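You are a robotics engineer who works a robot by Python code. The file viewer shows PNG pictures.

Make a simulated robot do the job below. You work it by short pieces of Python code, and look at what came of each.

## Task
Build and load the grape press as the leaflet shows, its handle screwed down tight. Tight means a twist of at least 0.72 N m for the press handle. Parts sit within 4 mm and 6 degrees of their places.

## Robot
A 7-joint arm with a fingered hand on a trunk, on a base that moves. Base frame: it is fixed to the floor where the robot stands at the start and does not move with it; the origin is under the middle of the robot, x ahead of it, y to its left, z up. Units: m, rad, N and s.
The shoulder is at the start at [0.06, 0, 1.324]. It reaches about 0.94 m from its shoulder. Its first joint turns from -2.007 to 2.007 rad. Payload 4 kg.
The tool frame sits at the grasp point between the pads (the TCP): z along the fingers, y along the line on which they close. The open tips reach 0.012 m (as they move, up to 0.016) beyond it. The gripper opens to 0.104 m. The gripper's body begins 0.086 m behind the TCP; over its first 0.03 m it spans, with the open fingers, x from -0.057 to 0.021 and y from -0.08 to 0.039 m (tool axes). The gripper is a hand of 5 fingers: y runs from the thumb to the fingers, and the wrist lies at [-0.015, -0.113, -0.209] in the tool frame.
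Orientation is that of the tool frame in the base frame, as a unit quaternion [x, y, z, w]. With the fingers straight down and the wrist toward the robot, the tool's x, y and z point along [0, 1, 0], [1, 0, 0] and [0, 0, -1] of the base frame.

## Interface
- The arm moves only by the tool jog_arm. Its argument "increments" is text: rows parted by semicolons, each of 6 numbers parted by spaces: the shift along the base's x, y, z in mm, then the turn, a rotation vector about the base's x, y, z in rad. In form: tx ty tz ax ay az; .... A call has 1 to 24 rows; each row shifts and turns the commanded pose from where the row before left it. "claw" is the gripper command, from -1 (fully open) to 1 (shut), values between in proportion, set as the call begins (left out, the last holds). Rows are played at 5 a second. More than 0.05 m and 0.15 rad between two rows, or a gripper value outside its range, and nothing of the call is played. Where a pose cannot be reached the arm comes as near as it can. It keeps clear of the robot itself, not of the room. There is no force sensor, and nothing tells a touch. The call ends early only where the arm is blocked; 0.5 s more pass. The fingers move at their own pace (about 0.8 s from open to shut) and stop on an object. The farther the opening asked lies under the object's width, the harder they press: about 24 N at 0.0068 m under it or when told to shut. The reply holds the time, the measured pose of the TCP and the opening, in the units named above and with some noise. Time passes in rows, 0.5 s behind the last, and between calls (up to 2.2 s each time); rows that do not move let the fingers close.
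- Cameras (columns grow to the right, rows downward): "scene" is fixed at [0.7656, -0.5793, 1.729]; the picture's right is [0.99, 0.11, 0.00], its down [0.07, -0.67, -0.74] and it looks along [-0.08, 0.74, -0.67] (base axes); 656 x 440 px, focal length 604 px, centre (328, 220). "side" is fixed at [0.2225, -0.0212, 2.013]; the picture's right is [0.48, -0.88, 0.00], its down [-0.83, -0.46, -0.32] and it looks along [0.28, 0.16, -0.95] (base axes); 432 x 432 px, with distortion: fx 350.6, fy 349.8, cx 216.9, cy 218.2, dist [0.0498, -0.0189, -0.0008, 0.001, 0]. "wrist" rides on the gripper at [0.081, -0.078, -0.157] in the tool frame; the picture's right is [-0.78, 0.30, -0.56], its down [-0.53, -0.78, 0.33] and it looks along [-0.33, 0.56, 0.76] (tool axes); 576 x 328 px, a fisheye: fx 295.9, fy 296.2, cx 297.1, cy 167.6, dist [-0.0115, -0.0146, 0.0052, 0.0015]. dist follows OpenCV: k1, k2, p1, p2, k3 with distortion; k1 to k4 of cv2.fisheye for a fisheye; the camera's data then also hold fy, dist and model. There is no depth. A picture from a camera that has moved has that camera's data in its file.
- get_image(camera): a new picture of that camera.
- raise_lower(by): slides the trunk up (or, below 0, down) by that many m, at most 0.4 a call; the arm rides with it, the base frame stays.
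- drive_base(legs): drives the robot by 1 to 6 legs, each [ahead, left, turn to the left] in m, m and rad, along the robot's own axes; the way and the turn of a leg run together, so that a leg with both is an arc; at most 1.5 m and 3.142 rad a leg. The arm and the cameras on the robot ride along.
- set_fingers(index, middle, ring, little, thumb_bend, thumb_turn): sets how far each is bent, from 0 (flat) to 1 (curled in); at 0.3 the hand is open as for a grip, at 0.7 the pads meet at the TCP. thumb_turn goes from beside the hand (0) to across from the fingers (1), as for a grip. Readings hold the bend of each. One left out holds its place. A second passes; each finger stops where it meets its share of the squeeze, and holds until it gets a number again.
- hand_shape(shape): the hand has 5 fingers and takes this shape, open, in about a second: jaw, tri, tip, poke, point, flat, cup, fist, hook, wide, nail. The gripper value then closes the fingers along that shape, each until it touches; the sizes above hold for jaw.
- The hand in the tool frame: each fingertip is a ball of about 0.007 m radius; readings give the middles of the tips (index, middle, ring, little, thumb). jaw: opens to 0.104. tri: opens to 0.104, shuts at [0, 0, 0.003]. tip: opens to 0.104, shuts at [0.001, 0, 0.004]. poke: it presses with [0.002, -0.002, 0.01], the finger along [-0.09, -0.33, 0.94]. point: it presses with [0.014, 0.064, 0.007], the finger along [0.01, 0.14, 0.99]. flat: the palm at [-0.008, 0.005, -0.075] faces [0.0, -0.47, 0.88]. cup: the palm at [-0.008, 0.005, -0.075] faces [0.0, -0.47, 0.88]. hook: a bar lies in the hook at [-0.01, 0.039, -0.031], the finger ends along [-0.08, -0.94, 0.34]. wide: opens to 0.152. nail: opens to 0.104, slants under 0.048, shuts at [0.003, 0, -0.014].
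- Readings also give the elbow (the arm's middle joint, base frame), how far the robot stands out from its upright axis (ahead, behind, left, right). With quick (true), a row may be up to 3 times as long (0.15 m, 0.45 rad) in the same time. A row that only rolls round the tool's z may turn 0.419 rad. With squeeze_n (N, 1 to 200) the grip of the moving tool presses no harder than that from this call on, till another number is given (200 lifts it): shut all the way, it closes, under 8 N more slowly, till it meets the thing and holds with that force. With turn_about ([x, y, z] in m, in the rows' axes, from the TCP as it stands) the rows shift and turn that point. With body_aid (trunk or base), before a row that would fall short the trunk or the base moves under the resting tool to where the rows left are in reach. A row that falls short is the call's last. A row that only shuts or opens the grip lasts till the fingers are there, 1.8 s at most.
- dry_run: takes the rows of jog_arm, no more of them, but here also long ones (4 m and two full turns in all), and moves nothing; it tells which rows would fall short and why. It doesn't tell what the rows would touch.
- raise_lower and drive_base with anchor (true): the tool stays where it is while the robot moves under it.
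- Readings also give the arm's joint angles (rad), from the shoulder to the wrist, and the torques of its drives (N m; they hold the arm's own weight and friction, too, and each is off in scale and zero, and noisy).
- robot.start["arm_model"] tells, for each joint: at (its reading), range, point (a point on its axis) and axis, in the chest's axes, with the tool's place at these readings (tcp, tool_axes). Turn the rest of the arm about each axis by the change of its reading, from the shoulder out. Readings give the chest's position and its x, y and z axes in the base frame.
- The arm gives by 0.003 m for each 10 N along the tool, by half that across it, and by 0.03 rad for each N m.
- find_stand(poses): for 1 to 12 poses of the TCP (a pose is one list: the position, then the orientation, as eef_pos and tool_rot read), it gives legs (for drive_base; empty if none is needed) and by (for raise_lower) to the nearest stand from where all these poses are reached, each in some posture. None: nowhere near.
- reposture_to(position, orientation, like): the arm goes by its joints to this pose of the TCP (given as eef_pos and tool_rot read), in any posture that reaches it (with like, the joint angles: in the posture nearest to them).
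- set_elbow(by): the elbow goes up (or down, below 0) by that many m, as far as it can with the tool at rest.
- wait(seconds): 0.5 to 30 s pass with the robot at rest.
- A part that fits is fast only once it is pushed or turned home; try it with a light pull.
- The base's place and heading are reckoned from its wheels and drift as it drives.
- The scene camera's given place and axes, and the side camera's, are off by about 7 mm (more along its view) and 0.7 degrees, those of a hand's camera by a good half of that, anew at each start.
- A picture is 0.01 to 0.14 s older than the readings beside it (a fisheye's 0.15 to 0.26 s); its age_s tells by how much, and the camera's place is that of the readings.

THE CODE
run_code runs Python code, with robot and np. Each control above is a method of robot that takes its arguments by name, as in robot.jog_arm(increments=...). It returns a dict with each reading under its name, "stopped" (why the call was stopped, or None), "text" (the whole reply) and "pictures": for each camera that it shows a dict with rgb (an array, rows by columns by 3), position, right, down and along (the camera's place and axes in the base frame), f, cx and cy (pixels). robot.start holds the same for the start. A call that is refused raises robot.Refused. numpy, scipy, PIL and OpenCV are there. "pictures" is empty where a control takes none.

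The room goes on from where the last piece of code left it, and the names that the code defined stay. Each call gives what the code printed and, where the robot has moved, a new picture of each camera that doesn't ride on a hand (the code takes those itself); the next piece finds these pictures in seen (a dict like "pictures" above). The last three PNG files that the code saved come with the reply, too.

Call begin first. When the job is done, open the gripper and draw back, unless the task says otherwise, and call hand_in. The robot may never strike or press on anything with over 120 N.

Request:
begin()

```text
The code runs in /workdir/runs/start0.
time: 0.0
eef_pos: [0.459, -0.1158, 1.1514]
tool_rot: [0.707, 0.707, -0.001, -0.001]
gripper_width: 0.1036
shape: jaw
bend: [0.3, 0.3, 0.3, 0.3, 0.3, 0.97]
fingertips: [[0.0063, 0.059, 0.0034], [-0.0108, 0.0588, 0.0043], [-0.0277, 0.0595, 0.0001], [-0.0426, 0.0572, -0.0195], [0.0, -0.0587, 0.0024]]
joint angles: [0.017, 0.384, -0.466, 2.204, -1.48, -0.408, 1.203]
joint torques: [-0.31, -11.4, -1.92, -4.41, 0.49, -0.37, -0.02]
elbow: [0.1945, -0.0041, 1.6483]
trunk travel left (down, up): [-0.904, 0.086]
robot x, y, heading: [-0.0003, 0.0005, 0.002]
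stands out: [0.536, 0.276, 0.276, 0.276]
chest position: [0.0018, 0.0007, 1.3232]
chest axes: [[1.0, 0.0, -0.0011], [0.0, 1.0, -0.0004], [0.0011, 0.0004, 1.0]]
at 0 s; pictures: scene, side
```

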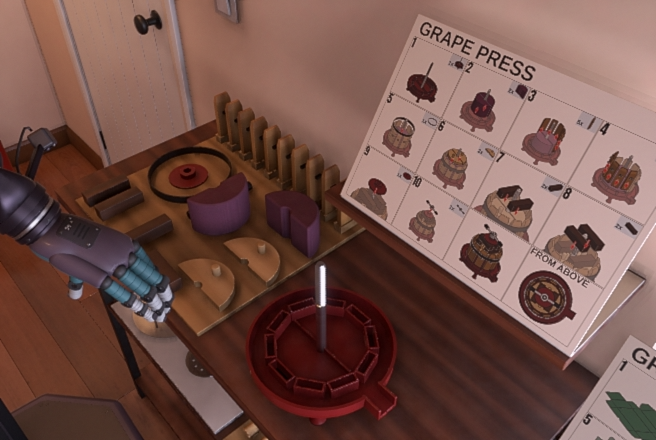

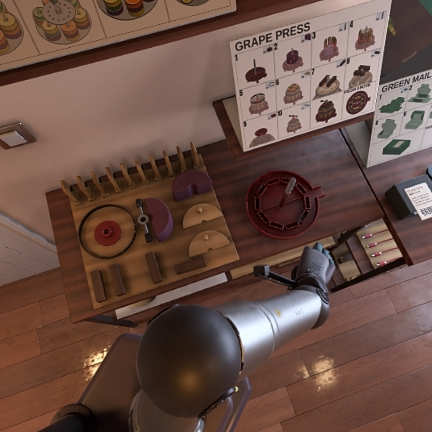

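```python
import numpy as np, cv2, os
from PIL import Image
print(os.getcwd())
s=robot.start
for k,v in s.items():
    if k!='pictures': print(k, v)
for k,v in s['pictures'].items():
    print(k,{a:(b if a!='rgb' else b.shape) for a,b in v.items()})
def save(img,name,scale=1,crop=None):
    if crop is not None:
        x0,y0,x1,y1=crop; img=img[y0:y1,x0:x1]
    im=Image.fromarray(img)
    if scale!=1: im=im.resize((int(im.width*scale),int(im.height*scale)),Image.BICUBIC)
    im.save(name)
save(s['pictures']['scene']['rgb'],'a.png',4,(335,0,656,370))
save(s['pictures']['scene']['rgb'],'b.png',4,(60,80,410,430))
r=robot.get_image(camera='wrist')
print(r.keys())
p=r['pictures']['wrist']; print({a:(b if a!='rgb' else b.shape) for a,b in p.items()})
save(p['rgb'],'c.png',2)
```

```text
/workdir/runs/start0
stopped None
text time: 0.0
eef_pos: [0.459, -0.1158, 1.1514]
tool_rot: [0.707, 0.707, -0.001, -0.001]
gripper_width: 0.1036
shape: jaw
bend: [0.3, 0.3, 0.3, 0.3, 0.3, 0.97]
fingertips: [[0.0063, 0.059, 0.0034], [-0.0108, 0.0588, 0.0043], [-0.0277, 0.0595, 0.0001], [-0.0426, 0.0572, -0.0195], [0.0, -0.0587, 0.0024]]
joint angles: [0.017, 0.384, -0.466, 2.204, -1.48, -0.408, 1.203]
joint torques: [-0.31, -11.4, -1.92, -4.41, 0.49, -0.37, -0.02]
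elbow: [0.1945, -0.0041, 1.6483]
trunk travel left (down, up): [-0.904, 0.086]
robot x, y, heading: [-0.0003, 0.0005, 0.002]
stands out: [0.536, 0.276, 0.276, 0.276]
chest position: [0.0018, 0.0007, 1.3232]
chest axes: [[1.0, 0.0, -0.0011], [0.0, 1.0, -0.0004], [0.0011, 0.0004, 1.0]]
time 0.0
eef_pos [0.459, -0.1158, 1.1514]
tool_rot [0.707, 0.707, -0.001, -0.001]
gripper_width 0.1036
shape jaw
bend [0.3, 0.3, 0.3, 0.3, 0.3, 0.97]
fingertips [[0.0063, 0.059, 0.0034], [-0.0108, 0.0588, 0.0043], [-0.0277, 0.0595, 0.0001], [-0.0426, 0.0572, -0.0195], [0.0, -0.0587, 0.0024]]
joint angles [0.017, 0.384, -0.466, 2.204, -1.48, -0.408, 1.203]
joint torques [-0.31, -11.4, -1.92, -4.41, 0.49, -0.37, -0.02]
elbow [0.1945, -0.0041, 1.6483]
trunk travel left (down, up) [-0.904, 0.086]
robot x, y, heading [-0.0003, 0.0005, 0.002]
stands out [0.536, 0.276, 0.276, 0.276]
chest position [0.0018, 0.0007, 1.3232]
chest axes [[1.0, 0.0, -0.0011], [0.0, 1.0, -0.0004], [0.0011, 0.0004, 1.0]]
arm_model {'at': [0.01728, 0.38432, -0.46653, 2.20505, -1.47917, -0.40771, 1.20253], 'range': [[-1.95477, 1.95477], [-0.31416, 2.70526], [-2.56563, 2.56563], [0.03491, 2.6529], [-2.86234, 2.86234], [-2.00713, 2.00713], [-3.00197, 3.00197]], 'point': [[0.0587, -0.0004, -0.0998], [0.0586, -0.0005, 0.0002], [0.0978, -0.0012, 0.0976], [0.1894, -0.0028, 0.3248], [0.2386, -0.0442, 0.2331], [0.3432, -0.1322, 0.0382], [0.3854, -0.1322, -0.0176]], 'axis': [[0.0011, 0.0004, -1.0], [0.0172, 0.9999, 0.0004], [0.3738, -0.0068, 0.9275], [0.4325, 0.8859, -0.1678], [0.4394, -0.3696, -0.8187], [-0.7445, 0.3602, -0.5622], [0.6027, 0.0003, -0.798]], 'slides': [False, False, False, False, False, False, False], 'tcp': [0.4569, -0.1171, -0.1708], 'tool_axes': [[0.0, 1.0, 0.0004], [1.0, 0.0, 0.0011], [0.0011, 0.0004, -1.0]]}
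scene {'position': array([ 0.7656, -0.5793,  1.729 ]), 'right': array([0.9944, 0.1053, 0.    ]), 'down': array([ 0.0704, -0.6651, -0.7435]), 'along': array([-0.0783,  0.7393, -0.6688]), 'f': 604.4, 'cx': 328.0, 'cy': 220.0, 'age_s': 0.064, 'rgb': (440, 656, 3)}
wrist {'position': array([ 0.3819, -0.0351,  1.3082]), 'right': array([ 0.2981, -0.7738,  0.5589]), 'down': array([-0.7771, -0.5368, -0.3288]), 'along': array([ 0.5544, -0.3362, -0.7613]), 'f': 295.9, 'cx': 297.1, 'cy': 167.6, 'fy': 296.2, 'dist': array([-0.0115, -0.0146,  0.0052,  0.0015]), 'model': 'fisheye', 'age_s': 0.175, 'rgb': (328, 576, 3)}
side {'position': array([ 0.2225, -0.0212,  2.013 ]), 'right': array([ 0.4813, -0.8766,  0.    ]), 'down': array([-0.8295, -0.4555, -0.3233]), 'along': array([ 0.2834,  0.1556, -0.9463]), 'f': 350.6, 'cx': 216.9, 'cy': 218.2, 'fy': 349.8, 'dist': array([ 0.0498, -0.0189, -0.0008,  0.001 ,  0.    ]), 'model': 'radial', 'age_s': 0.072, 'rgb': (432, 432, 3)}
dict_keys(['stopped', 'text', 'taken', 'pictures'])
{'position': array([ 0.3819, -0.0351,  1.3082]), 'right': array([ 0.2981, -0.7738,  0.5589]), 'down': array([-0.7771, -0.5368, -0.3288]), 'along': array([ 0.5544, -0.3362, -0.7613]), 'f': 295.9, 'cx': 297.1, 'cy': 167.6, 'fy': 296.2, 'dist': array([-0.0115, -0.0146,  0.0052,  0.0015]), 'model': 'fisheye', 'age_s': 0.175, 'rgb': (328, 576, 3)}
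at 0 s; pictures: a.png, b.png, c.png
```

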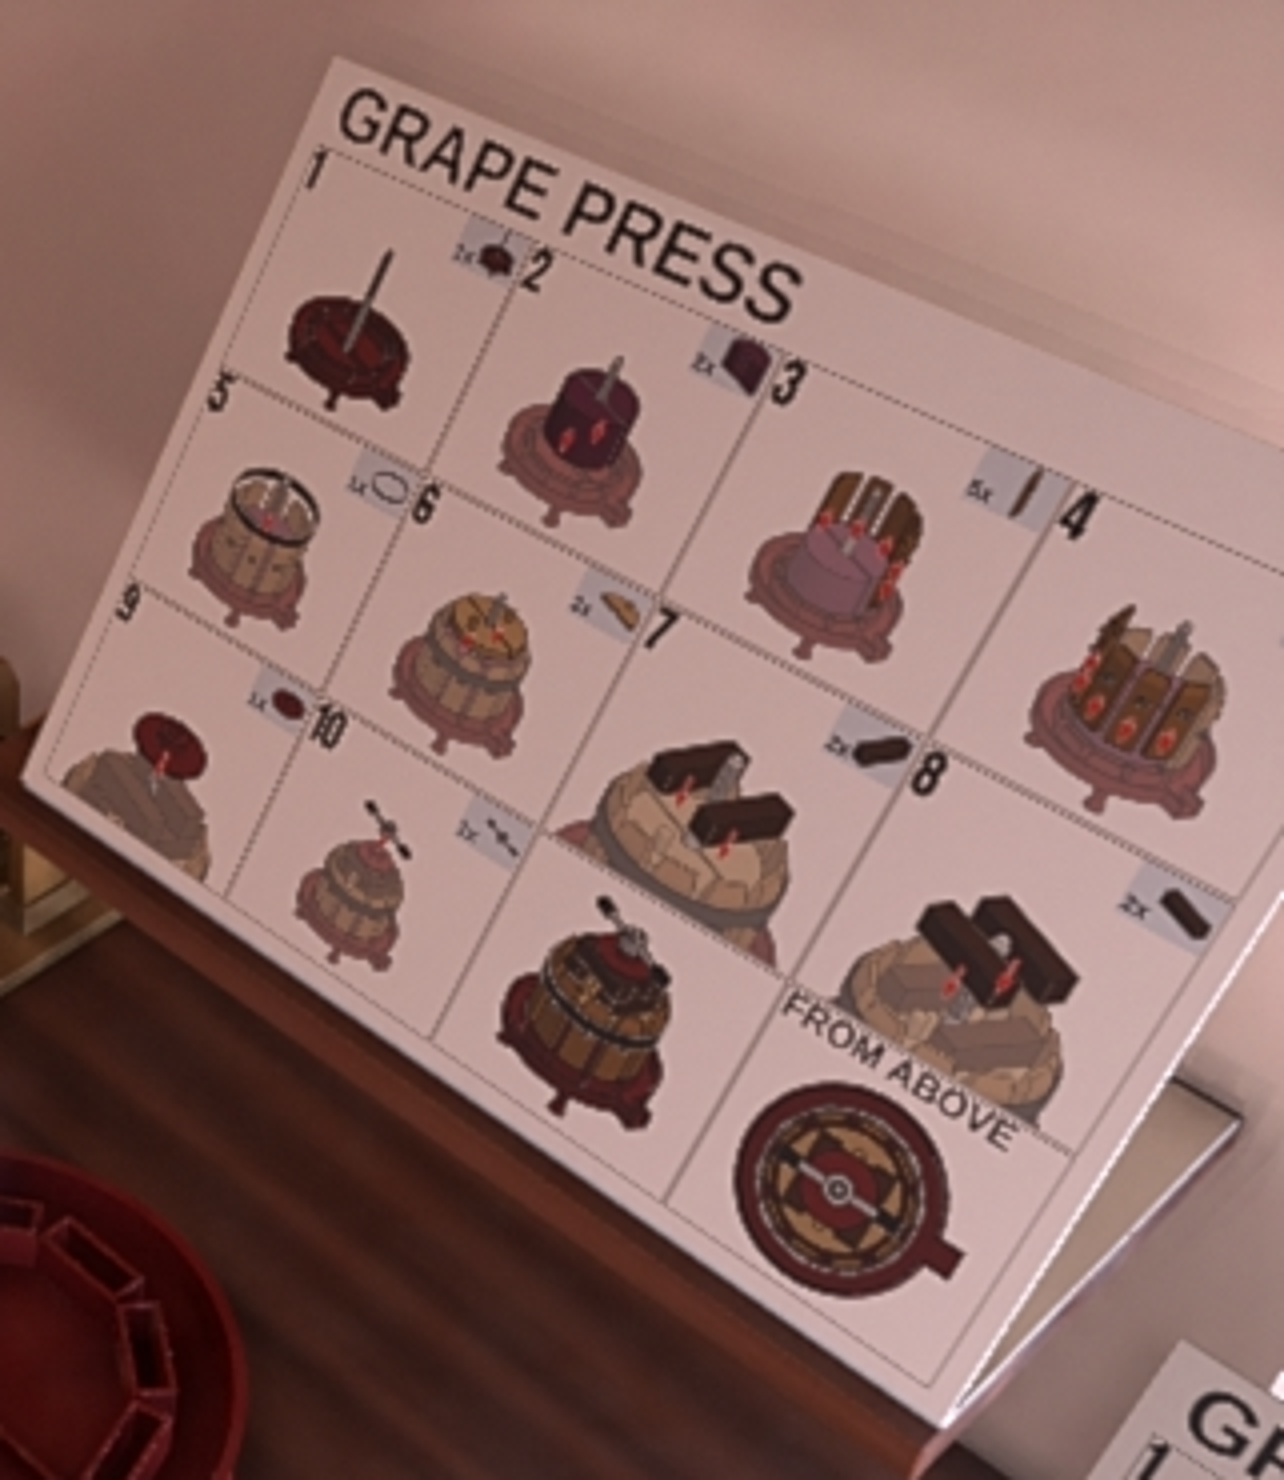

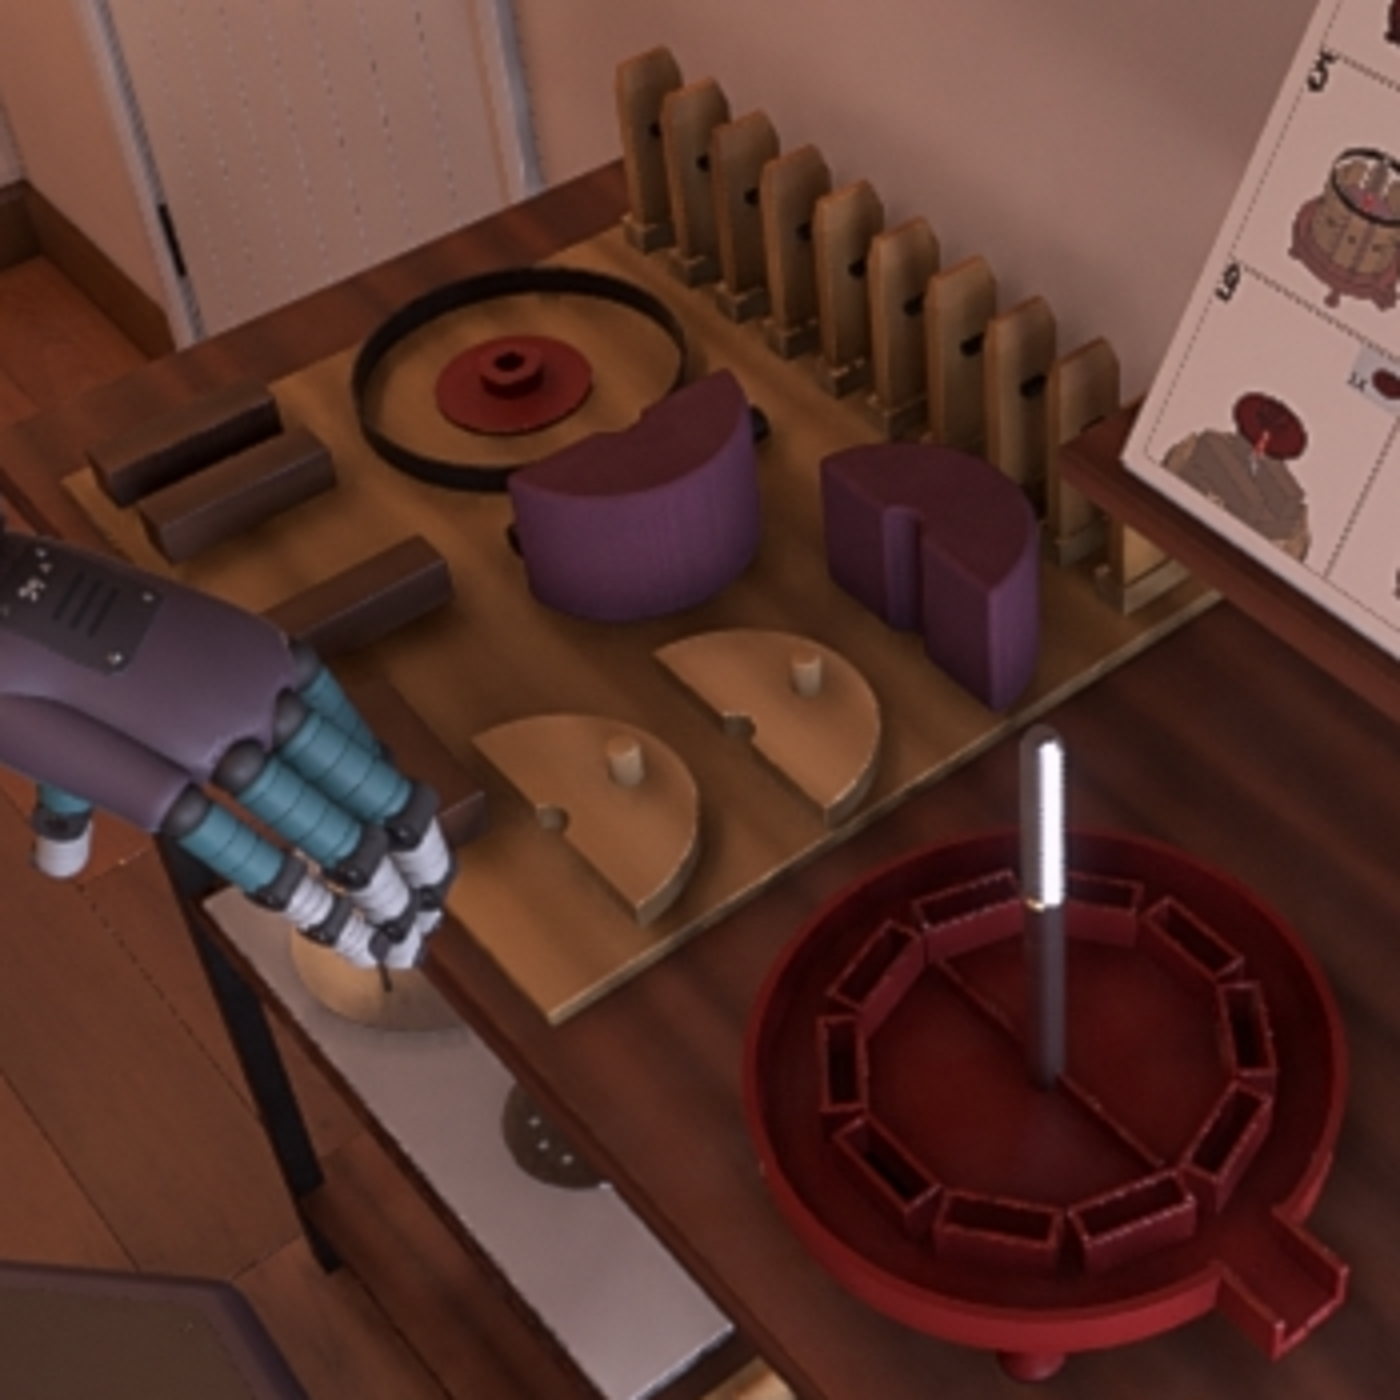

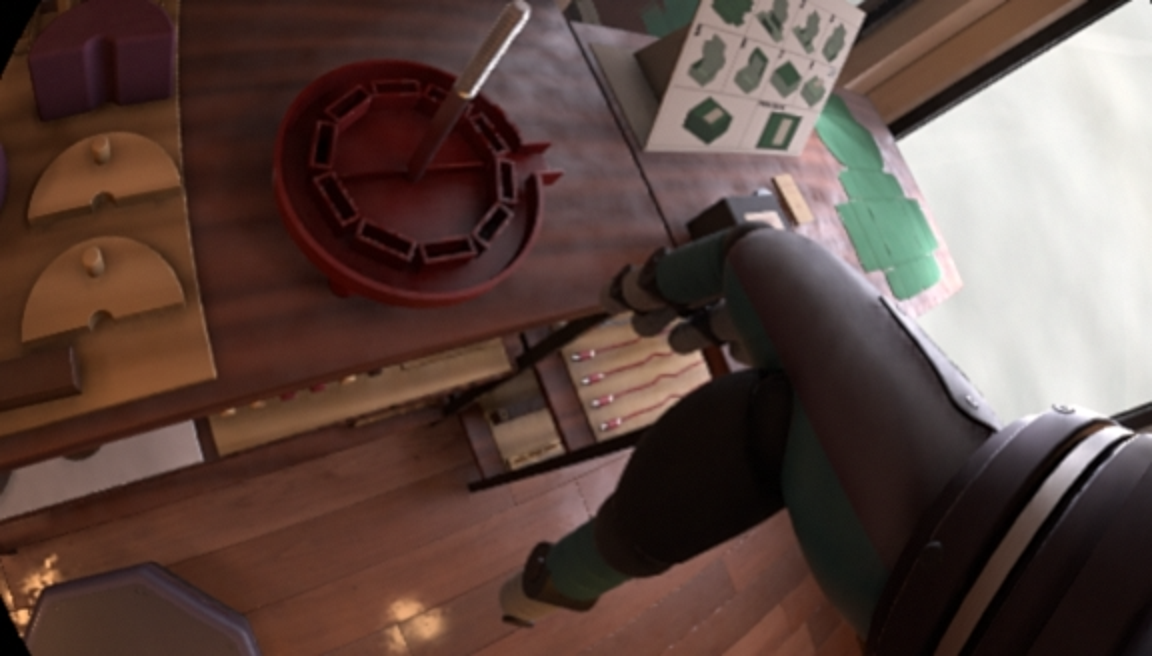

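```python
from scipy.spatial.transform import Rotation as Rot
np.set_printoptions(precision=4,suppress=True,linewidth=160)
def camR(c): return np.array([c['right'],c['down'],c['along']],float)  # world->cam
def Kof(c): return np.array([[c['f'],0,c['cx']],[0,c.get('fy',c['f']),c['cy']],[0,0,1.]])
def proj(c,P):
    P=np.atleast_2d(np.array(P,float)); Q=(P-np.array(c['position']))@camR(c).T
    m=c.get('model')
    if m=='fisheye':
        r=np.hypot(Q[:,0],Q[:,1]); th=np.arctan2(r,Q[:,2]); k=c['dist']
        td=th*(1+k[0]*th**2+k[1]*th**4+k[2]*th**6+k[3]*th**8)
        sc=td/np.maximum(r,1e-12)
        x=Q[:,0]*sc;y=Q[:,1]*sc
    else:
        x=Q[:,0]/Q[:,2];y=Q[:,1]/Q[:,2]
        if m=='radial':
            k1,k2,p1,p2,k3=c['dist'];r2=x*x+y*y;g=1+k1*r2+k2*r2**2+k3*r2**3
            x,y=x*g+2*p1*x*y+p2*(r2+2*x*x), y*g+p1*(r2+2*y*y)+2*p2*x*y
    return np.stack([c['f']*x+c['cx'],c.get('fy',c['f'])*y+c['cy']],1)
def ray(c,uv):
    uv=np.atleast_2d(np.array(uv,float)); m=c.get('model')
    x=(uv[:,0]-c['cx'])/c['f'];y=(uv[:,1]-c['cy'])/c.get('fy',c['f'])
    if m=='fisheye':
        td=np.hypot(x,y);th=td.copy();k=c['dist']
        for i in range(20):
            f=th*(1+k[0]*th**2+k[1]*th**4+k[2]*th**6+k[3]*th**8)-td
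            df=1+3*k[0]*th**2+5*k[1]*th**4+7*k[2]*th**6+9*k[3]*th**8
            th-=f/df
        sc=np.sin(th)/np.maximum(td,1e-12)
        d=np.stack([x*sc,y*sc,np.cos(th)],1)
    else:
        if m=='radial':
            q=cv2.undistortPoints(uv.reshape(-1,1,2),Kof(c),np.array(c['dist'],float)).reshape(-1,2);x,y=q[:,0],q[:,1]
        d=np.stack([x,y,np.ones_like(x)],1);d/=np.linalg.norm(d,axis=1)[:,None]
    return d@camR(c)
def onz(c,uv,z):
    d=ray(c,uv);p=np.array(c['position']);t=(z-p[2])/d[:,2]
    return p+d*t[:,None]
def tri(obs):
    A=np.zeros((3,3));b=np.zeros(3)
    for c,uv in obs:
        d=ray(c,uv)[0];M=np.eye(3)-np.outer(d,d);A+=M;b+=M@np.array(c['position'])
    P=np.linalg.solve(A,b)
    return P,[np.round(proj(c,P)[0]-np.array(uv),1) for c,uv in obs]
S0=robot.start['pictures']
save(S0['side']['rgb'],'a.png',5,(40,120,340,330))
save(S0['side']['rgb'],'b.png',7,(225,0,400,160))
```

```text
at 0 s; pictures: a.png, b.png
```

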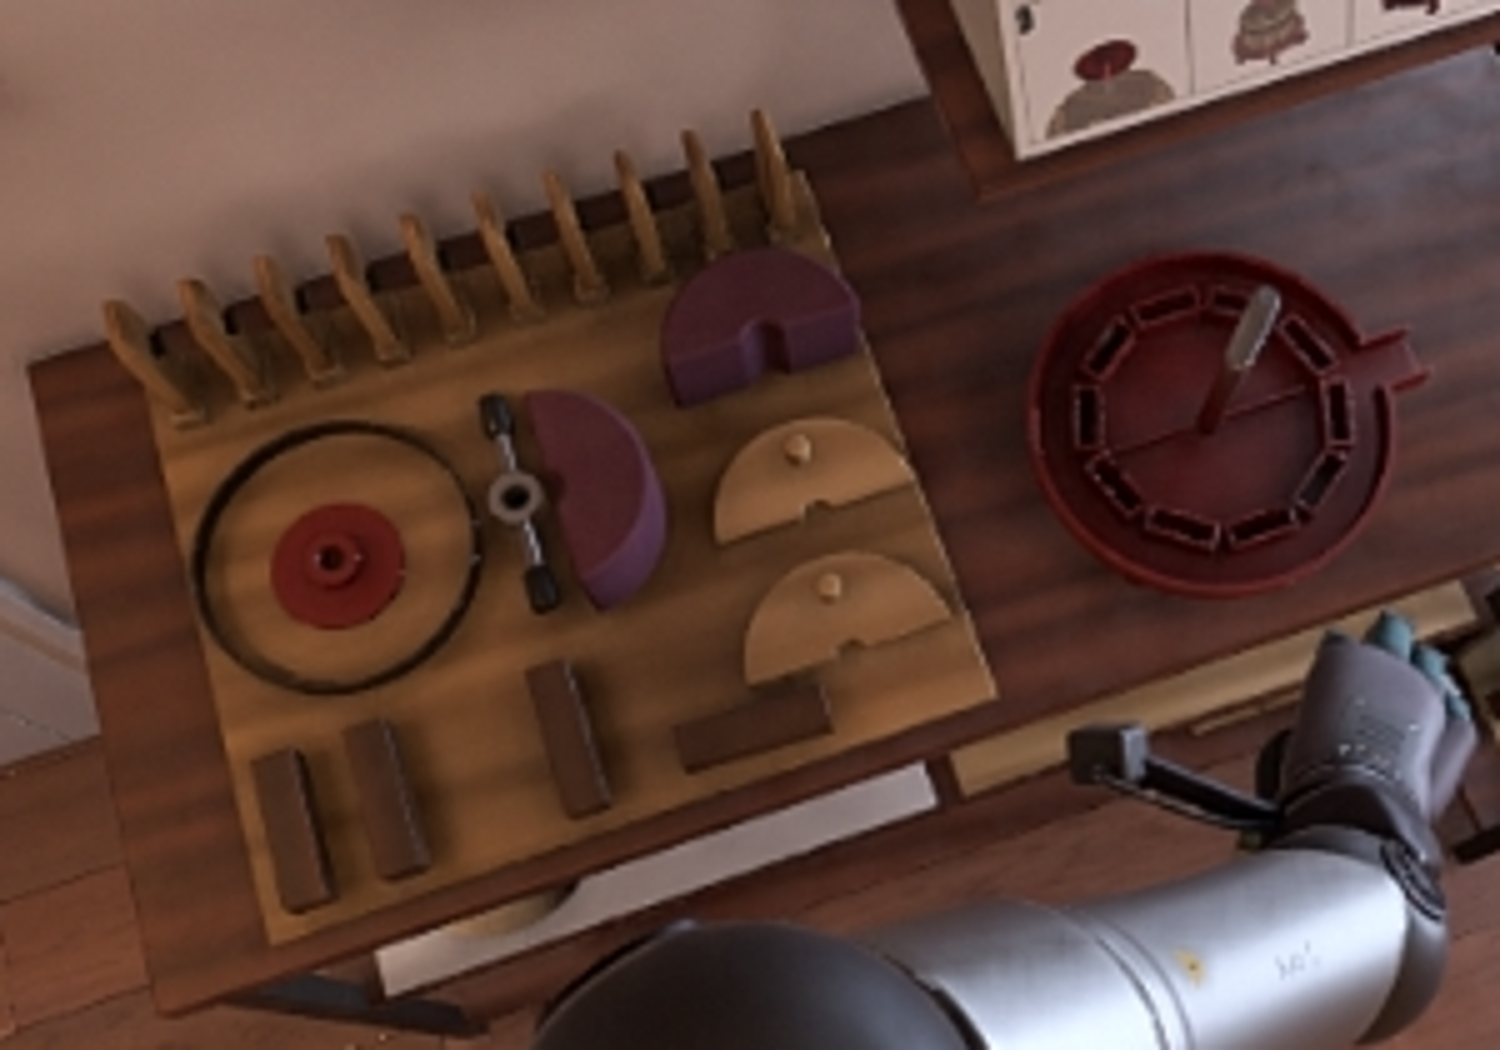

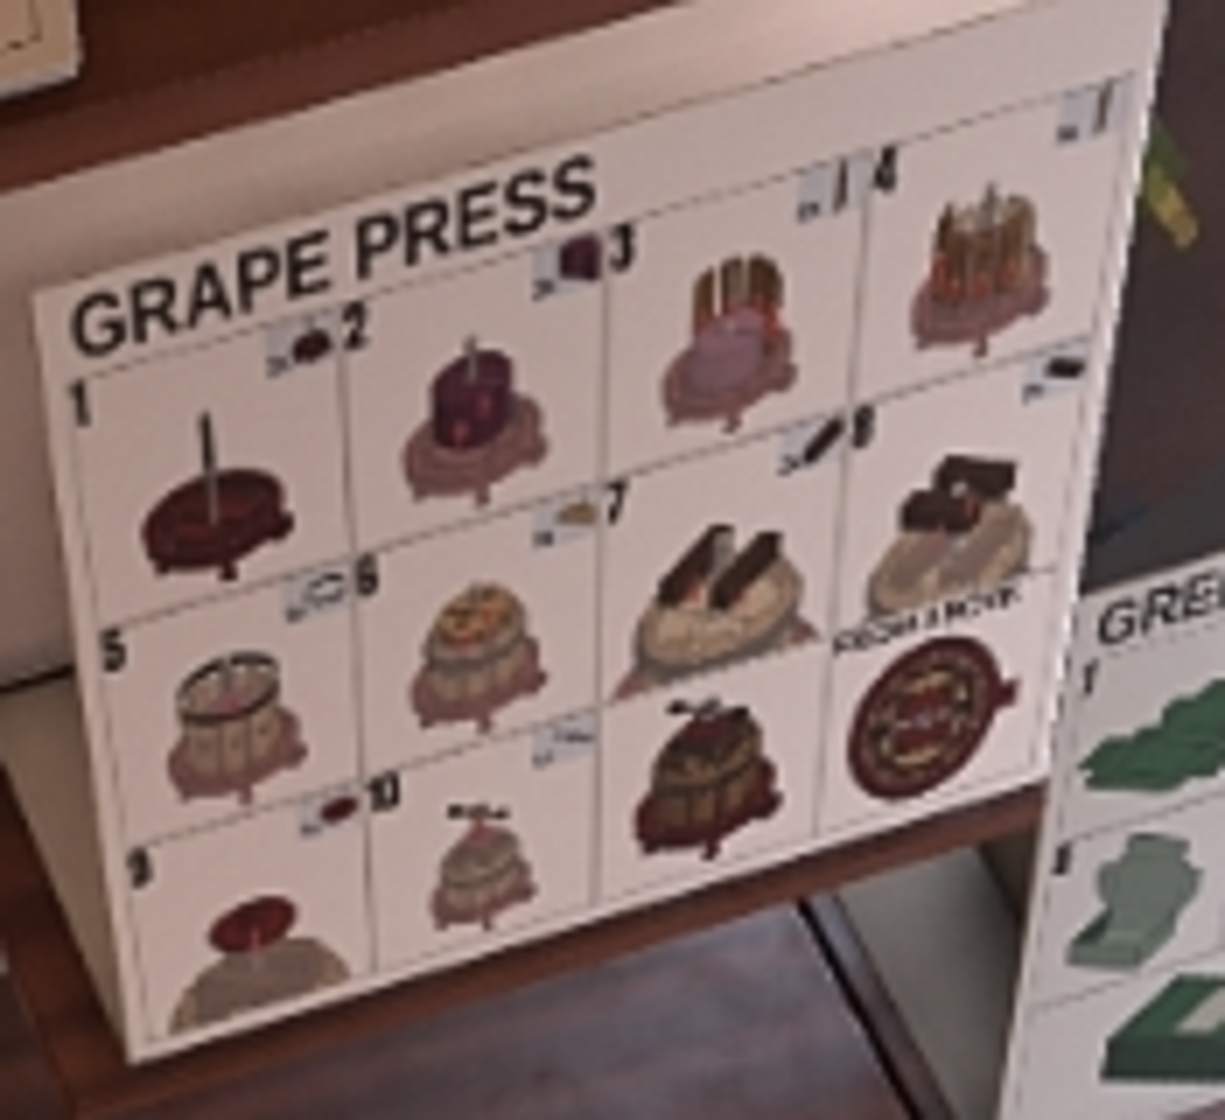

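```python
sc,sd,wr=S0['scene'],S0['side'],S0['wrist']
A=lambda X,Y:(sc,(60+X/4,80+Y/4)); B=lambda X,Y:(sd,(40+X/5,120+Y/5)); C=lambda X,Y:(wr,(X/2,Y/2))
pts={'spindle top':[A(1043,735),B(1268,295),C(520,10)],
'board NR':[A(556,1015),B(997,695),C(215,375)],
'board NL':[A(65,480),B(272,945)],
'knob near':[A(622,745),B(831,583),C(92,255)],
'knob far':[A(806,660),B(798,445),C(100,145)],
'spindle base':[A(1047,1080),B(1207,426),C(416,174)],
'washer':[A(512,360),B(326,556)],
'stave0 top':[A(648,52),B(114,303)],
'stave8 top':[A(1088,345),B(688,133)],
'grapeA corner':[A(996,588),B(858,305),C(174,26)],
'grapeA corner2':[A(822,465),B(668,368),C(28,58)],
'grapeB corner':[A(728,372),B(527,393)],
'grapeB corner2':[A(510,478),B(582,578)],
'plate near L':[A(472,740),B(748,682),C(23,338)],
'plate near R':[A(638,908),B(951,620),C(184,298)],
'leaflet BL':[A(1122,462),B(1018,158)],
'shelf corner':[A(1060,450),B(978,197)],
}
for k,o in pts.items(): 
    P,e=tri(o); print(k,P,e)
```

```text
spindle top [ 0.6931 -0.0021  1.1161] [array([-0.8,  4.1]), array([-1.8,  0.3]), array([ 3.1, -4.1])]
board NR [0.4747 0.0349 0.8867] [array([-1.5,  0.9]), array([-0.4, -1.3]), array([0.5, 1. ])]
board NL [0.1182 0.3546 0.8885] [array([-1.2,  0.6]), array([-0.1, -0.9])]
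knob near [0.4793 0.1574 0.926 ] [array([-0.9,  1.3]), array([ 0.5, -0.7]), array([-1.7, -0.4])]
knob far [0.5514 0.2239 0.9207] [array([-0.9,  2.1]), array([ 0.3, -0.2]), array([-1.4, -2.2])]
spindle base [ 0.6924 -0.0054  0.9259] [array([-1.5,  1.4]), array([-0.4, -0.7]), array([ 0.5, -0.4])]
washer [0.3391 0.4611 0.9071] [array([-0.6,  0.4]), array([-0.1, -0.5])]
stave0 top [0.3966 0.6155 1.0194] [array([ 0.9, -0.7]), array([0.1, 0.9])]
stave8 top [0.674  0.3714 1.0133] [array([ 0.6, -0.5]), array([0. , 0.5])]
grapeA corner [0.6416 0.2288 0.9716] [array([-1.7,  2.2]), array([-0., -1.]), array([-0.4, -1.2])]
grapeA corner2 [0.546  0.3142 0.9654] [array([-0.7,  2.4]), array([ 0.6, -0.8]), array([-2.3, -1.4])]
grapeB corner [0.4845 0.3842 0.9691] [array([-0.6,  0.5]), array([-0.1, -0.5])]
grapeB corner2 [0.3967 0.288  0.9703] [array([-0.9,  0.6]), array([-0.1, -0.7])]
plate near L [0.4024 0.1747 0.9039] [array([0.3, 0.9]), array([ 0.9, -1. ]), array([-2.9,  1.9])]
plate near R [0.5014 0.0828 0.9045] [array([-1.4,  0.7]), array([-0.1, -1.4]), array([-0.1,  1.5])]
leaflet BL [0.707  0.1571 1.1164] [array([-0.4,  0.3]), array([-0. , -0.3])]
shelf corner [0.6793 0.1682 1.1093] [array([-1.4,  1.1]), array([-0., -1.])]
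at 0 s; pictures: none, as the robot has not moved
```

```python
ang=np.radians(-41.9)
U=np.array([np.cos(ang),np.sin(ang),0]);V=np.array([-np.sin(ang),np.cos(ang),0]);Z=np.array([0,0,1.])
RT=np.array([U,V,Z])
def T(P): return np.array(P)@RT.T
def W(p): return np.array(p)@RT
for k,o in pts.items(): print(k,T(tri(o)[0]))
o={'leaf TL':[(sc,(335+335/4,58/4)),(sd,(225+30/7,290/7))],
'leaf BR':[(sc,(335+943/4,1428/4)),(sd,(225+1050/7,778/7))],
'green TL':[(sc,(335+1180/4,1342/4)),(sd,(225+1075/7,598/7))],}
for k,oo in o.items():
    P,e=tri(oo);print(k,T(P),e)
print('table corners',T(onz(sd,[(40+165/5,120+1015/5),(40+27/5,120+365/5),(40+925/5,120+100/5),(40+1450/5,120+578/5),(410,264)],0.88)))
print('wall shelf edge', [T(onz(sd,[(0,82),(236,17)],z)) for z in (1.4,1.5,1.6)])
save(S0['side']['rgb'],'a.png',3)
save(S0['scene']['rgb'],'b.png',2)
```

```text
spindle top [0.5173 0.4613 1.1161]
board NR [0.33   0.343  0.8867]
board NL [-0.1489  0.3428  0.8885]
knob near [0.2516 0.4372 0.926 ]
knob far [0.2609 0.5349 0.9207]
spindle base [0.519  0.4584 0.9259]
washer [-0.0555  0.5696  0.9071]
stave0 top [-0.1158  0.723   1.0194]
stave8 top [0.2536 0.7266 1.0133]
grapeA corner [0.3248 0.5988 0.9716]
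grapeA corner2 [0.1966 0.5985 0.9654]
grapeB corner [0.104  0.6095 0.9691]
grapeB corner2 [0.1029 0.4793 0.9703]
plate near L [0.1829 0.3987 0.9039]
plate near R [0.3179 0.3965 0.9045]
leaflet BL [0.4213 0.5891 1.1164]
shelf corner [0.3933 0.5789 1.1093]
leaf TL [0.4219 0.7374 1.3705] [array([ 0.2, -0.2]), array([-0. ,  0.2])]
leaf BR [0.8329 0.583  1.1211] [array([-0.8,  0.6]), array([ 0.1, -0.4])]
green TL [0.868  0.6484 1.141 ] [array([ 0.1, -0. ]), array([-0.,  0.])]
table corners [[-0.222   0.3226  0.88  ]
 [-0.2227  0.782   0.88  ]
 [ 0.437   0.7763  0.88  ]
 [ 0.6438  0.3149  0.88  ]
 [ 0.8431  0.1443  0.88  ]]
wall shelf edge [array([[-0.0782,  0.7633,  1.4   ],
       [ 0.4486,  0.7699,  1.4   ]]), array([[-0.0361,  0.6605,  1.5   ],
       [ 0.4048,  0.666 ,  1.5   ]]), array([[0.006 , 0.5576, 1.6   ],
       [0.3609, 0.562 , 1.6   ]])]
at 0 s; pictures: a.png, b.png
```

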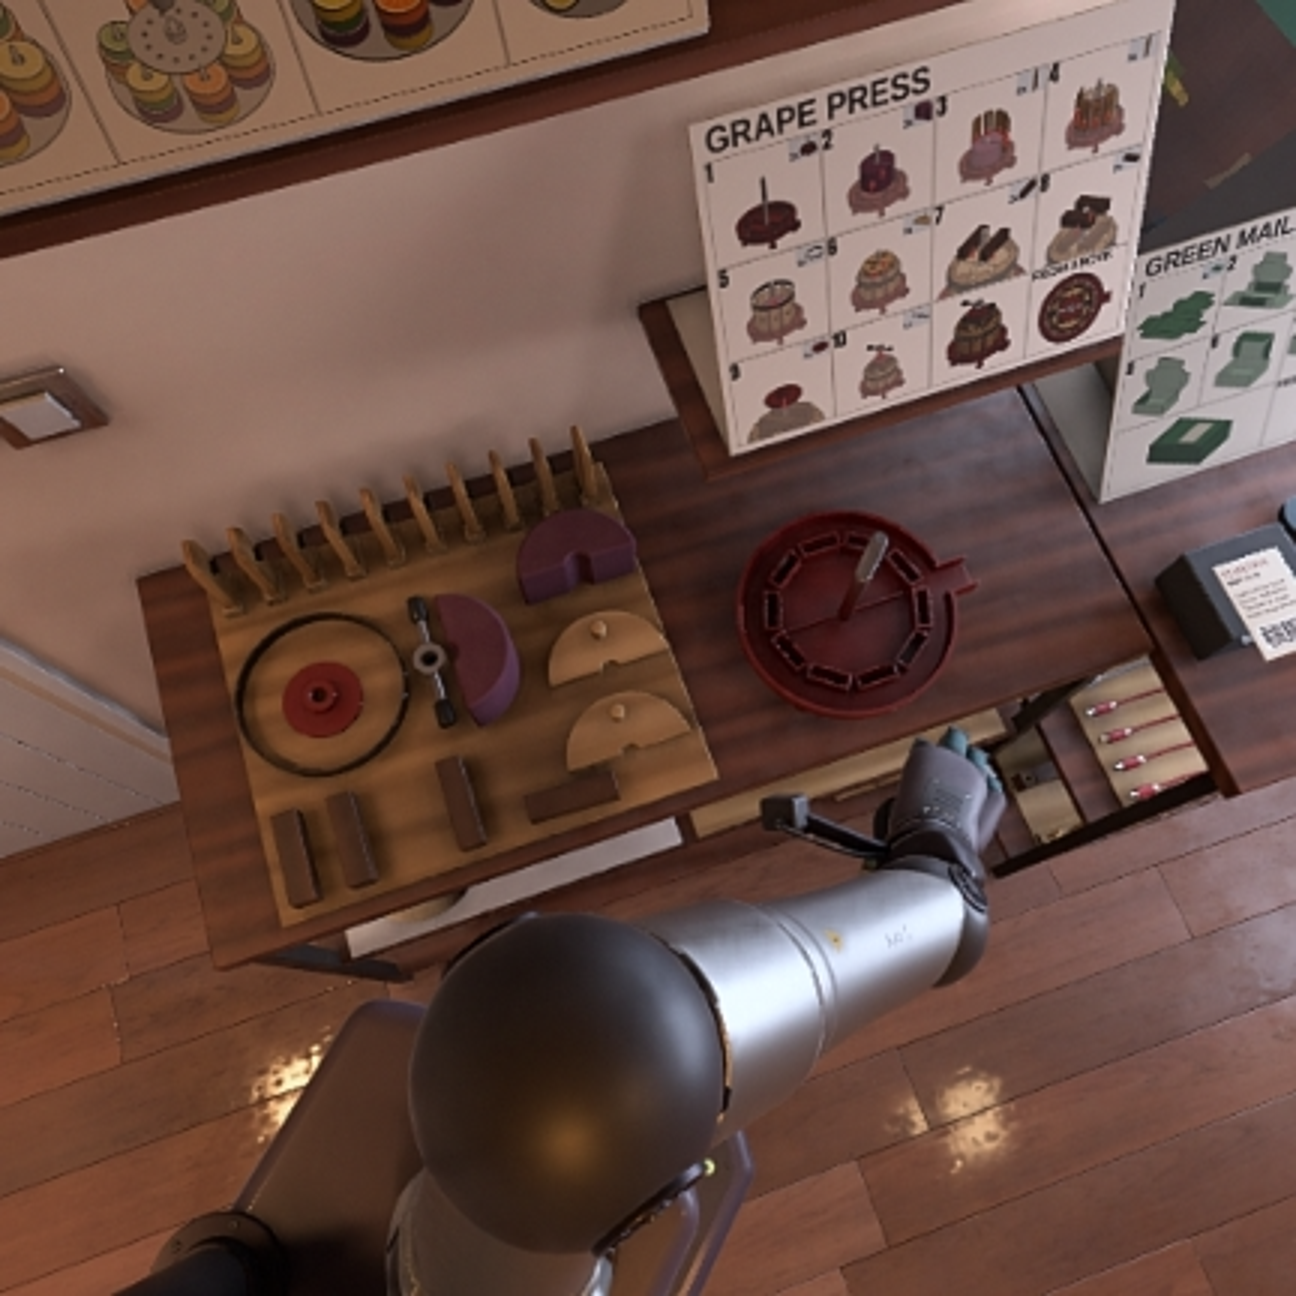

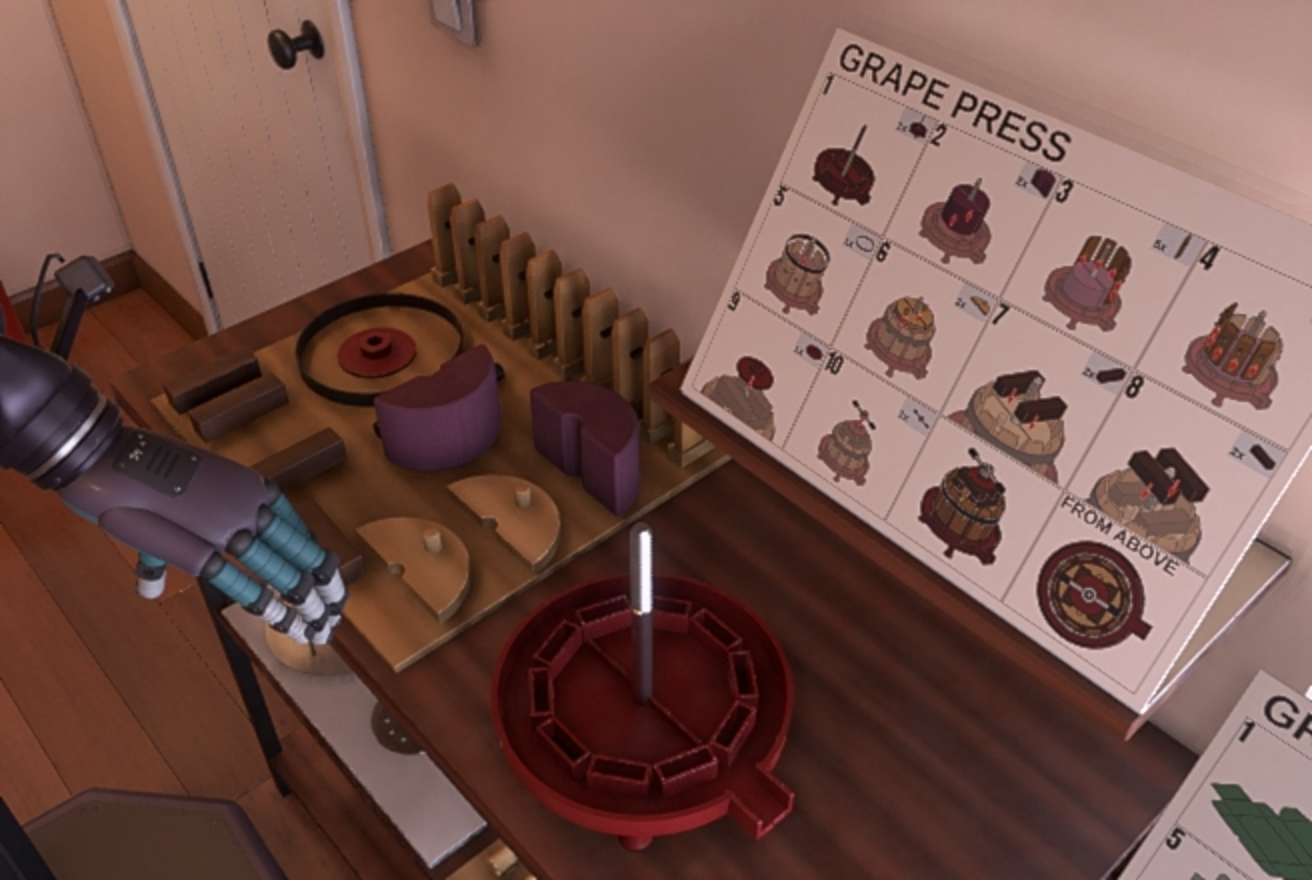

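```python
am=robot.start['arm_model']
q0=np.array(am['at']);JP=np.array(am['point']);JA=np.array(am['axis']);JA/=np.linalg.norm(JA,axis=1)[:,None];JR=np.array(am['range'])
tcp0=np.array(am['tcp']);R0=np.array(am['tool_axes']).T
def rodr(a,t):
    K=np.array([[0,-a[2],a[1]],[a[2],0,-a[0]],[-a[1],a[0],0]]);return np.eye(3)+np.sin(t)*K+(1-np.cos(t))*K@K
def fk(q,full=False):
    R=np.eye(3);t=np.zeros(3);ps=[];ax=[]
    for i in range(7):
        ps.append(R@JP[i]+t);ax.append(R@JA[i])
        Ri=rodr(JA[i],q[i]-q0[i]);t=R@(JP[i]-Ri@JP[i])+t;R=R@Ri
    p=R@tcp0+t;Rt=R@R0
    if full: return p,Rt,np.array(ps),np.array(ax)
    return p,Rt
def ik(p,R,q,n=60,qref=None):
    q=np.array(q,float)
    for it in range(n):
        pp,RR,ps,ax=fk(q,True)
        e=np.r_[p-pp,0.3*Rot.from_matrix(R@RR.T).as_rotvec()]
        J=np.vstack([np.cross(ax,pp-ps).T,0.3*ax.T])
        Ji=J.T@np.linalg.inv(J@J.T+1e-4*np.eye(6))
        dq=Ji@e
        mid=JR.mean(1);hw=(JR[:,1]-JR[:,0])/2
        g=-((q-mid)/hw)**5*0.1 if qref is None else 0.2*(qref-q)
        if it<n-10: dq+=(np.eye(7)-Ji@J)@g
        m=np.abs(dq).max()
        if m>0.3: dq*=0.3/m
        q=np.clip(q+dq,JR[:,0],JR[:,1])
    pp,RR=fk(q)
    return q,np.linalg.norm(p-pp),np.linalg.norm(Rot.from_matrix(R@RR.T).as_rotvec())
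def Rtool(psi,lean=0,pitch=0):
    # table frame. psi: direction of tool y (deg from +u). lean>0: wrist leans to tool +x side. pitch>0: wrist leans to tool -y (more level hand)
    ps=np.radians(psi);y=np.array([np.cos(ps),np.sin(ps),0]);z=np.array([0,0,-1.]);x=np.cross(y,z)
    R=np.array([x,y,z]).T
    return R@rodr(np.array([0,1.,0]),-np.radians(lean))@rodr(np.array([1.,0,0]),-np.radians(pitch))
print(Rtool(90,20,0)@[0,0,-1],Rtool(90,0,20)@[0,0,-1])
def test(stand,poses,zc=1.323):
    u0,v0,h=stand;Rc=rodr(Z,np.radians(h));out=[]
    for nm,p,R in poses:
        pc=Rc.T@(np.array(p)-[u0,v0,zc]);Rr=Rc.T@R
        q,e,er=ik(pc,Rr,q0)
        out.append((nm,round(e*1000),np.round(q,2)))
    return out
poses=[('s9A',(0.30,0.725,1.0),Rtool(0,-20)),('s5A',(0.115,0.725,1.0),Rtool(0,-20)),('s4B',(0.07,0.725,1.0),Rtool(180,20)),('s0B',(-0.116,0.725,1.0),Rtool(180,20))]
for th in (18,54,90,126,162):
    n=np.array([np.cos(np.radians(th)),np.sin(np.radians(th)),0])
    poses.append((f'A{th}',np.array([0.518,0.46,1.04])+0.078*n,Rtool(th,-20)))
    poses.append((f'B{th}',np.array([0.518,0.46,1.04])-0.078*n,Rtool(th,20)))
poses+= [('blk',(-0.12,0.39,0.9),Rtool(90)),('blk2',(0.2,0.37,0.9),Rtool(0)),('cakeA',(0.518,0.49,0.99),Rtool(180))]
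for st in [(0.2,0.02,90),(0.25,0.02,90)]:
    print(st)
    for o in test(st,poses): print(o)
```

```text
[-0.342   0.      0.9397] [-0.     -0.342   0.9397]
(0.2, 0.02, 90)
('s9A', 0, array([-0.52,  1.46, -0.96,  1.21,  0.45,  0.56,  1.69]))
('s5A', 0, array([-0.81,  1.58, -1.13,  1.03,  0.56,  0.9 ,  1.93]))
('s4B', 0, array([-0.24,  1.28, -0.42,  1.07, -1.7 , -0.96,  0.64]))
('s0B', 0, array([-0.51,  1.37, -0.43,  0.87, -1.72, -0.79,  0.97]))
('A18', 0, array([ 0.5 ,  0.94, -0.41,  1.8 , -0.59, -0.35,  1.38]))
('B18', 0, array([-0.29,  1.01, -0.74,  1.91, -0.35,  0.35,  1.31]))
('A54', 0, array([ 0.56,  1.02, -0.45,  1.62, -1.31, -0.7 ,  1.58]))
('B54', 0, array([-0.2 ,  0.99, -0.83,  2.21, -0.31, -0.41,  0.67]))
('A90', 0, array([ 0.53,  1.13, -0.53,  1.38, -1.64, -1.1 ,  1.48]))
('B90', 0, array([ 0.35,  0.9 , -0.66,  2.15, -0.87, -0.85,  0.21]))
('A126', 0, array([ 0.5 ,  1.21, -0.53,  1.19, -1.92, -1.41,  1.25]))
('B126', 0, array([ 0.64,  0.98, -0.59,  1.79, -1.53, -1.11,  0.14]))
('A162', 0, array([ 0.39,  1.26, -0.6 ,  1.1 , -2.16, -1.65,  0.88]))
('B162', 0, array([ 0.72,  1.16, -0.58,  1.3 , -1.92, -1.44,  0.08]))
('blk', 0, array([-1.45,  1.29, -0.5 ,  1.85,  0.9 , -0.19,  0.44]))
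('blk2', 0, array([-1.15,  1.46, -0.71,  2.04,  0.88,  0.39,  1.49]))
('cakeA', 0, array([ 0.49,  1.39, -0.67,  0.97, -2.08, -1.6 ,  0.36]))
(0.25, 0.02, 90)
('s9A', 0, array([-0.62,  1.49, -1.02,  1.19,  0.5 ,  0.64,  1.74]))
('s5A', 0, array([-0.85,  1.61, -1.15,  0.92,  0.56,  1.01,  2.01]))
('s4B', 0, array([-0.32,  1.29, -0.41,  1.05, -1.69, -0.91,  0.7 ]))
('s0B', 0, array([-0.57,  1.43, -0.47,  0.74, -1.75, -0.78,  1.12]))
('A18', 0, array([ 0.35,  0.91, -0.46,  1.93, -0.4 , -0.38,  1.29]))
('B18', 0, array([-0.44,  1.  , -0.76,  1.95, -0.27,  0.41,  1.34]))
('A54', 0, array([ 0.49,  0.95, -0.41,  1.76, -1.18, -0.65,  1.46]))
('B54', 0, array([-0.39,  1.  , -0.85,  2.28, -0.2 , -0.37,  0.7 ]))
('A90', 0, array([ 0.45,  1.06, -0.49,  1.54, -1.59, -1.03,  1.42]))
('B90', 0, array([ 0.2 ,  0.88, -0.68,  2.27, -0.72, -0.87,  0.16]))
('A126', 0, array([ 0.41,  1.14, -0.51,  1.35, -1.89, -1.33,  1.21]))
('B126', 0, array([ 0.56,  0.92, -0.58,  1.95, -1.45, -1.07,  0.05]))
('A162', 0, array([ 0.29,  1.2 , -0.58,  1.26, -2.15, -1.57,  0.87]))
('B162', 0, array([ 0.64,  1.08, -0.57,  1.49, -1.89, -1.36,  0.01]))
('blk', 0, array([-1.64,  1.41, -0.69,  1.71,  0.81,  0.05,  0.7 ]))
('blk2', 0, array([-1.29,  1.48, -0.76,  1.97,  0.85,  0.55,  1.63]))
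('cakeA', 0, array([ 0.39,  1.31, -0.64,  1.16, -2.07, -1.52,  0.33]))
at 0 s; pictures: none, as the robot has not moved
```

```python
last=dict(robot.start)
def upd(r):
    global last
    if 'eef_pos' in r: last=r
    if r.get('stopped'): print('STOPPED:',r['stopped'])
    return r
def pose(r=None):
    r=r or last
    return T(r['eef_pos']), RT@Rot.from_quat(r['tool_rot']).as_matrix()
def rows_to(p0,R0_,p1,R1,step=0.03,astep=0.12,nmin=1):
    dp=W(np.array(p1)-p0); rv=W(Rot.from_matrix(R1@R0_.T).as_rotvec())
    n=max(nmin,int(np.ceil(np.linalg.norm(dp)/step)),int(np.ceil(np.linalg.norm(rv)/astep)))
    return [np.r_[dp/n*1000,rv/n]]*n
def fmt(rows): return '; '.join(' '.join(f'{x:.2f}' for x in r[:3])+' '+' '.join(f'{x:.5f}' for x in r[3:]) for r in rows)
def jog(rows,**kw):
    for i in range(0,len(rows),24):
        r=upd(robot.jog_arm(increments=fmt(rows[i:i+24]),**kw))
        if r.get('stopped'): break
    return r
p,R=pose();print(p,R)
r=jog(rows_to(p,R,p+W([0,0,0])+T([-0.03,0,0.12]),R))
print(r['text']);print(r.keys())
r=upd(robot.drive_base(legs=[[-0.01,-0.04,float(np.radians(48.1))]]))
print(r['text'])
```

```text
[0.419  0.2203 1.1514] [[-0.6678  0.7443 -0.0021]
 [ 0.7443  0.6678 -0.0019]
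 [ 0.     -0.0028 -1.    ]]
time: 1.6
eef_pos: [0.4292, -0.1156, 1.2721]
tool_rot: [0.707, 0.707, -0.001, -0.001]
gripper_width: 0.1038
shape: jaw
bend: [0.3, 0.3, 0.3, 0.3, 0.3, 0.97]
fingertips: [[0.0063, 0.059, 0.0034], [-0.0108, 0.0588, 0.0043], [-0.0277, 0.0595, 0.0001], [-0.0426, 0.0572, -0.0195], [0.0, -0.0587, 0.0024]]
joint angles: [-0.185, -0.024, -0.654, 2.169, -2.541, -0.476, 2.201]
joint torques: [-0.23, -5.61, -0.68, -6.65, 0.42, 0.42, 0.02]
elbow: [0.0494, -0.0016, 1.6779]
joints allow a turn about the tool's z of: [0.0, -5.585]
trunk travel left (down, up): [-0.904, 0.086]
robot x, y, heading: [-0.0003, 0.0005, 0.002]
stands out: [0.504, 0.276, 0.276, 0.276]
chest position: [0.0013, 0.0007, 1.3232]
chest axes: [[1.0, 0.0, -0.0007], [0.0, 1.0, -0.0004], [0.0007, 0.0004, 1.0]]
dict_keys(['stopped', 'text', 'time', 'eef_pos', 'tool_rot', 'gripper_width', 'shape', 'bend', 'fingertips', 'joint angles', 'joint torques', 'elbow', "joints allow a turn about the tool's z of", 'trunk travel left (down, up)', 'robot x, y, heading', 'stands out', 'chest position', 'chest axes', 'pictures'])
time: 4.2
eef_pos: [0.3736, 0.2105, 1.2721]
tool_rot: [0.347, 0.938, 0.0, 0.0]
gripper_width: 0.1038
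shape: jaw
bend: [0.3, 0.3, 0.3, 0.3, 0.3, 0.97]
fingertips: [[0.0063, 0.059, 0.0034], [-0.0108, 0.0588, 0.0043], [-0.0277, 0.0595, 0.0001], [-0.0426, 0.0572, -0.0195], [0.0, -0.0587, 0.0024]]
joint angles: [-0.185, -0.024, -0.654, 2.169, -2.541, -0.476, 2.201]
joint torques: [-0.19, -5.85, -1.02, -6.41, 0.58, 0.43, -0.05]
elbow: [0.0417, 0.0014, 1.6717]
trunk travel left (down, up): [-0.904, 0.086]
robot x, y, heading: [0.0065, -0.0402, 0.856]
stands out: [0.504, 0.276, 0.276, 0.276]
chest position: [0.0071, -0.0375, 1.3236]
chest axes: [[0.6522, 0.7581, -0.0006], [-0.7581, 0.6522, -0.0004], [0.0001, 0.0007, 1.0]]
at 4 s; pictures: scene, side
```

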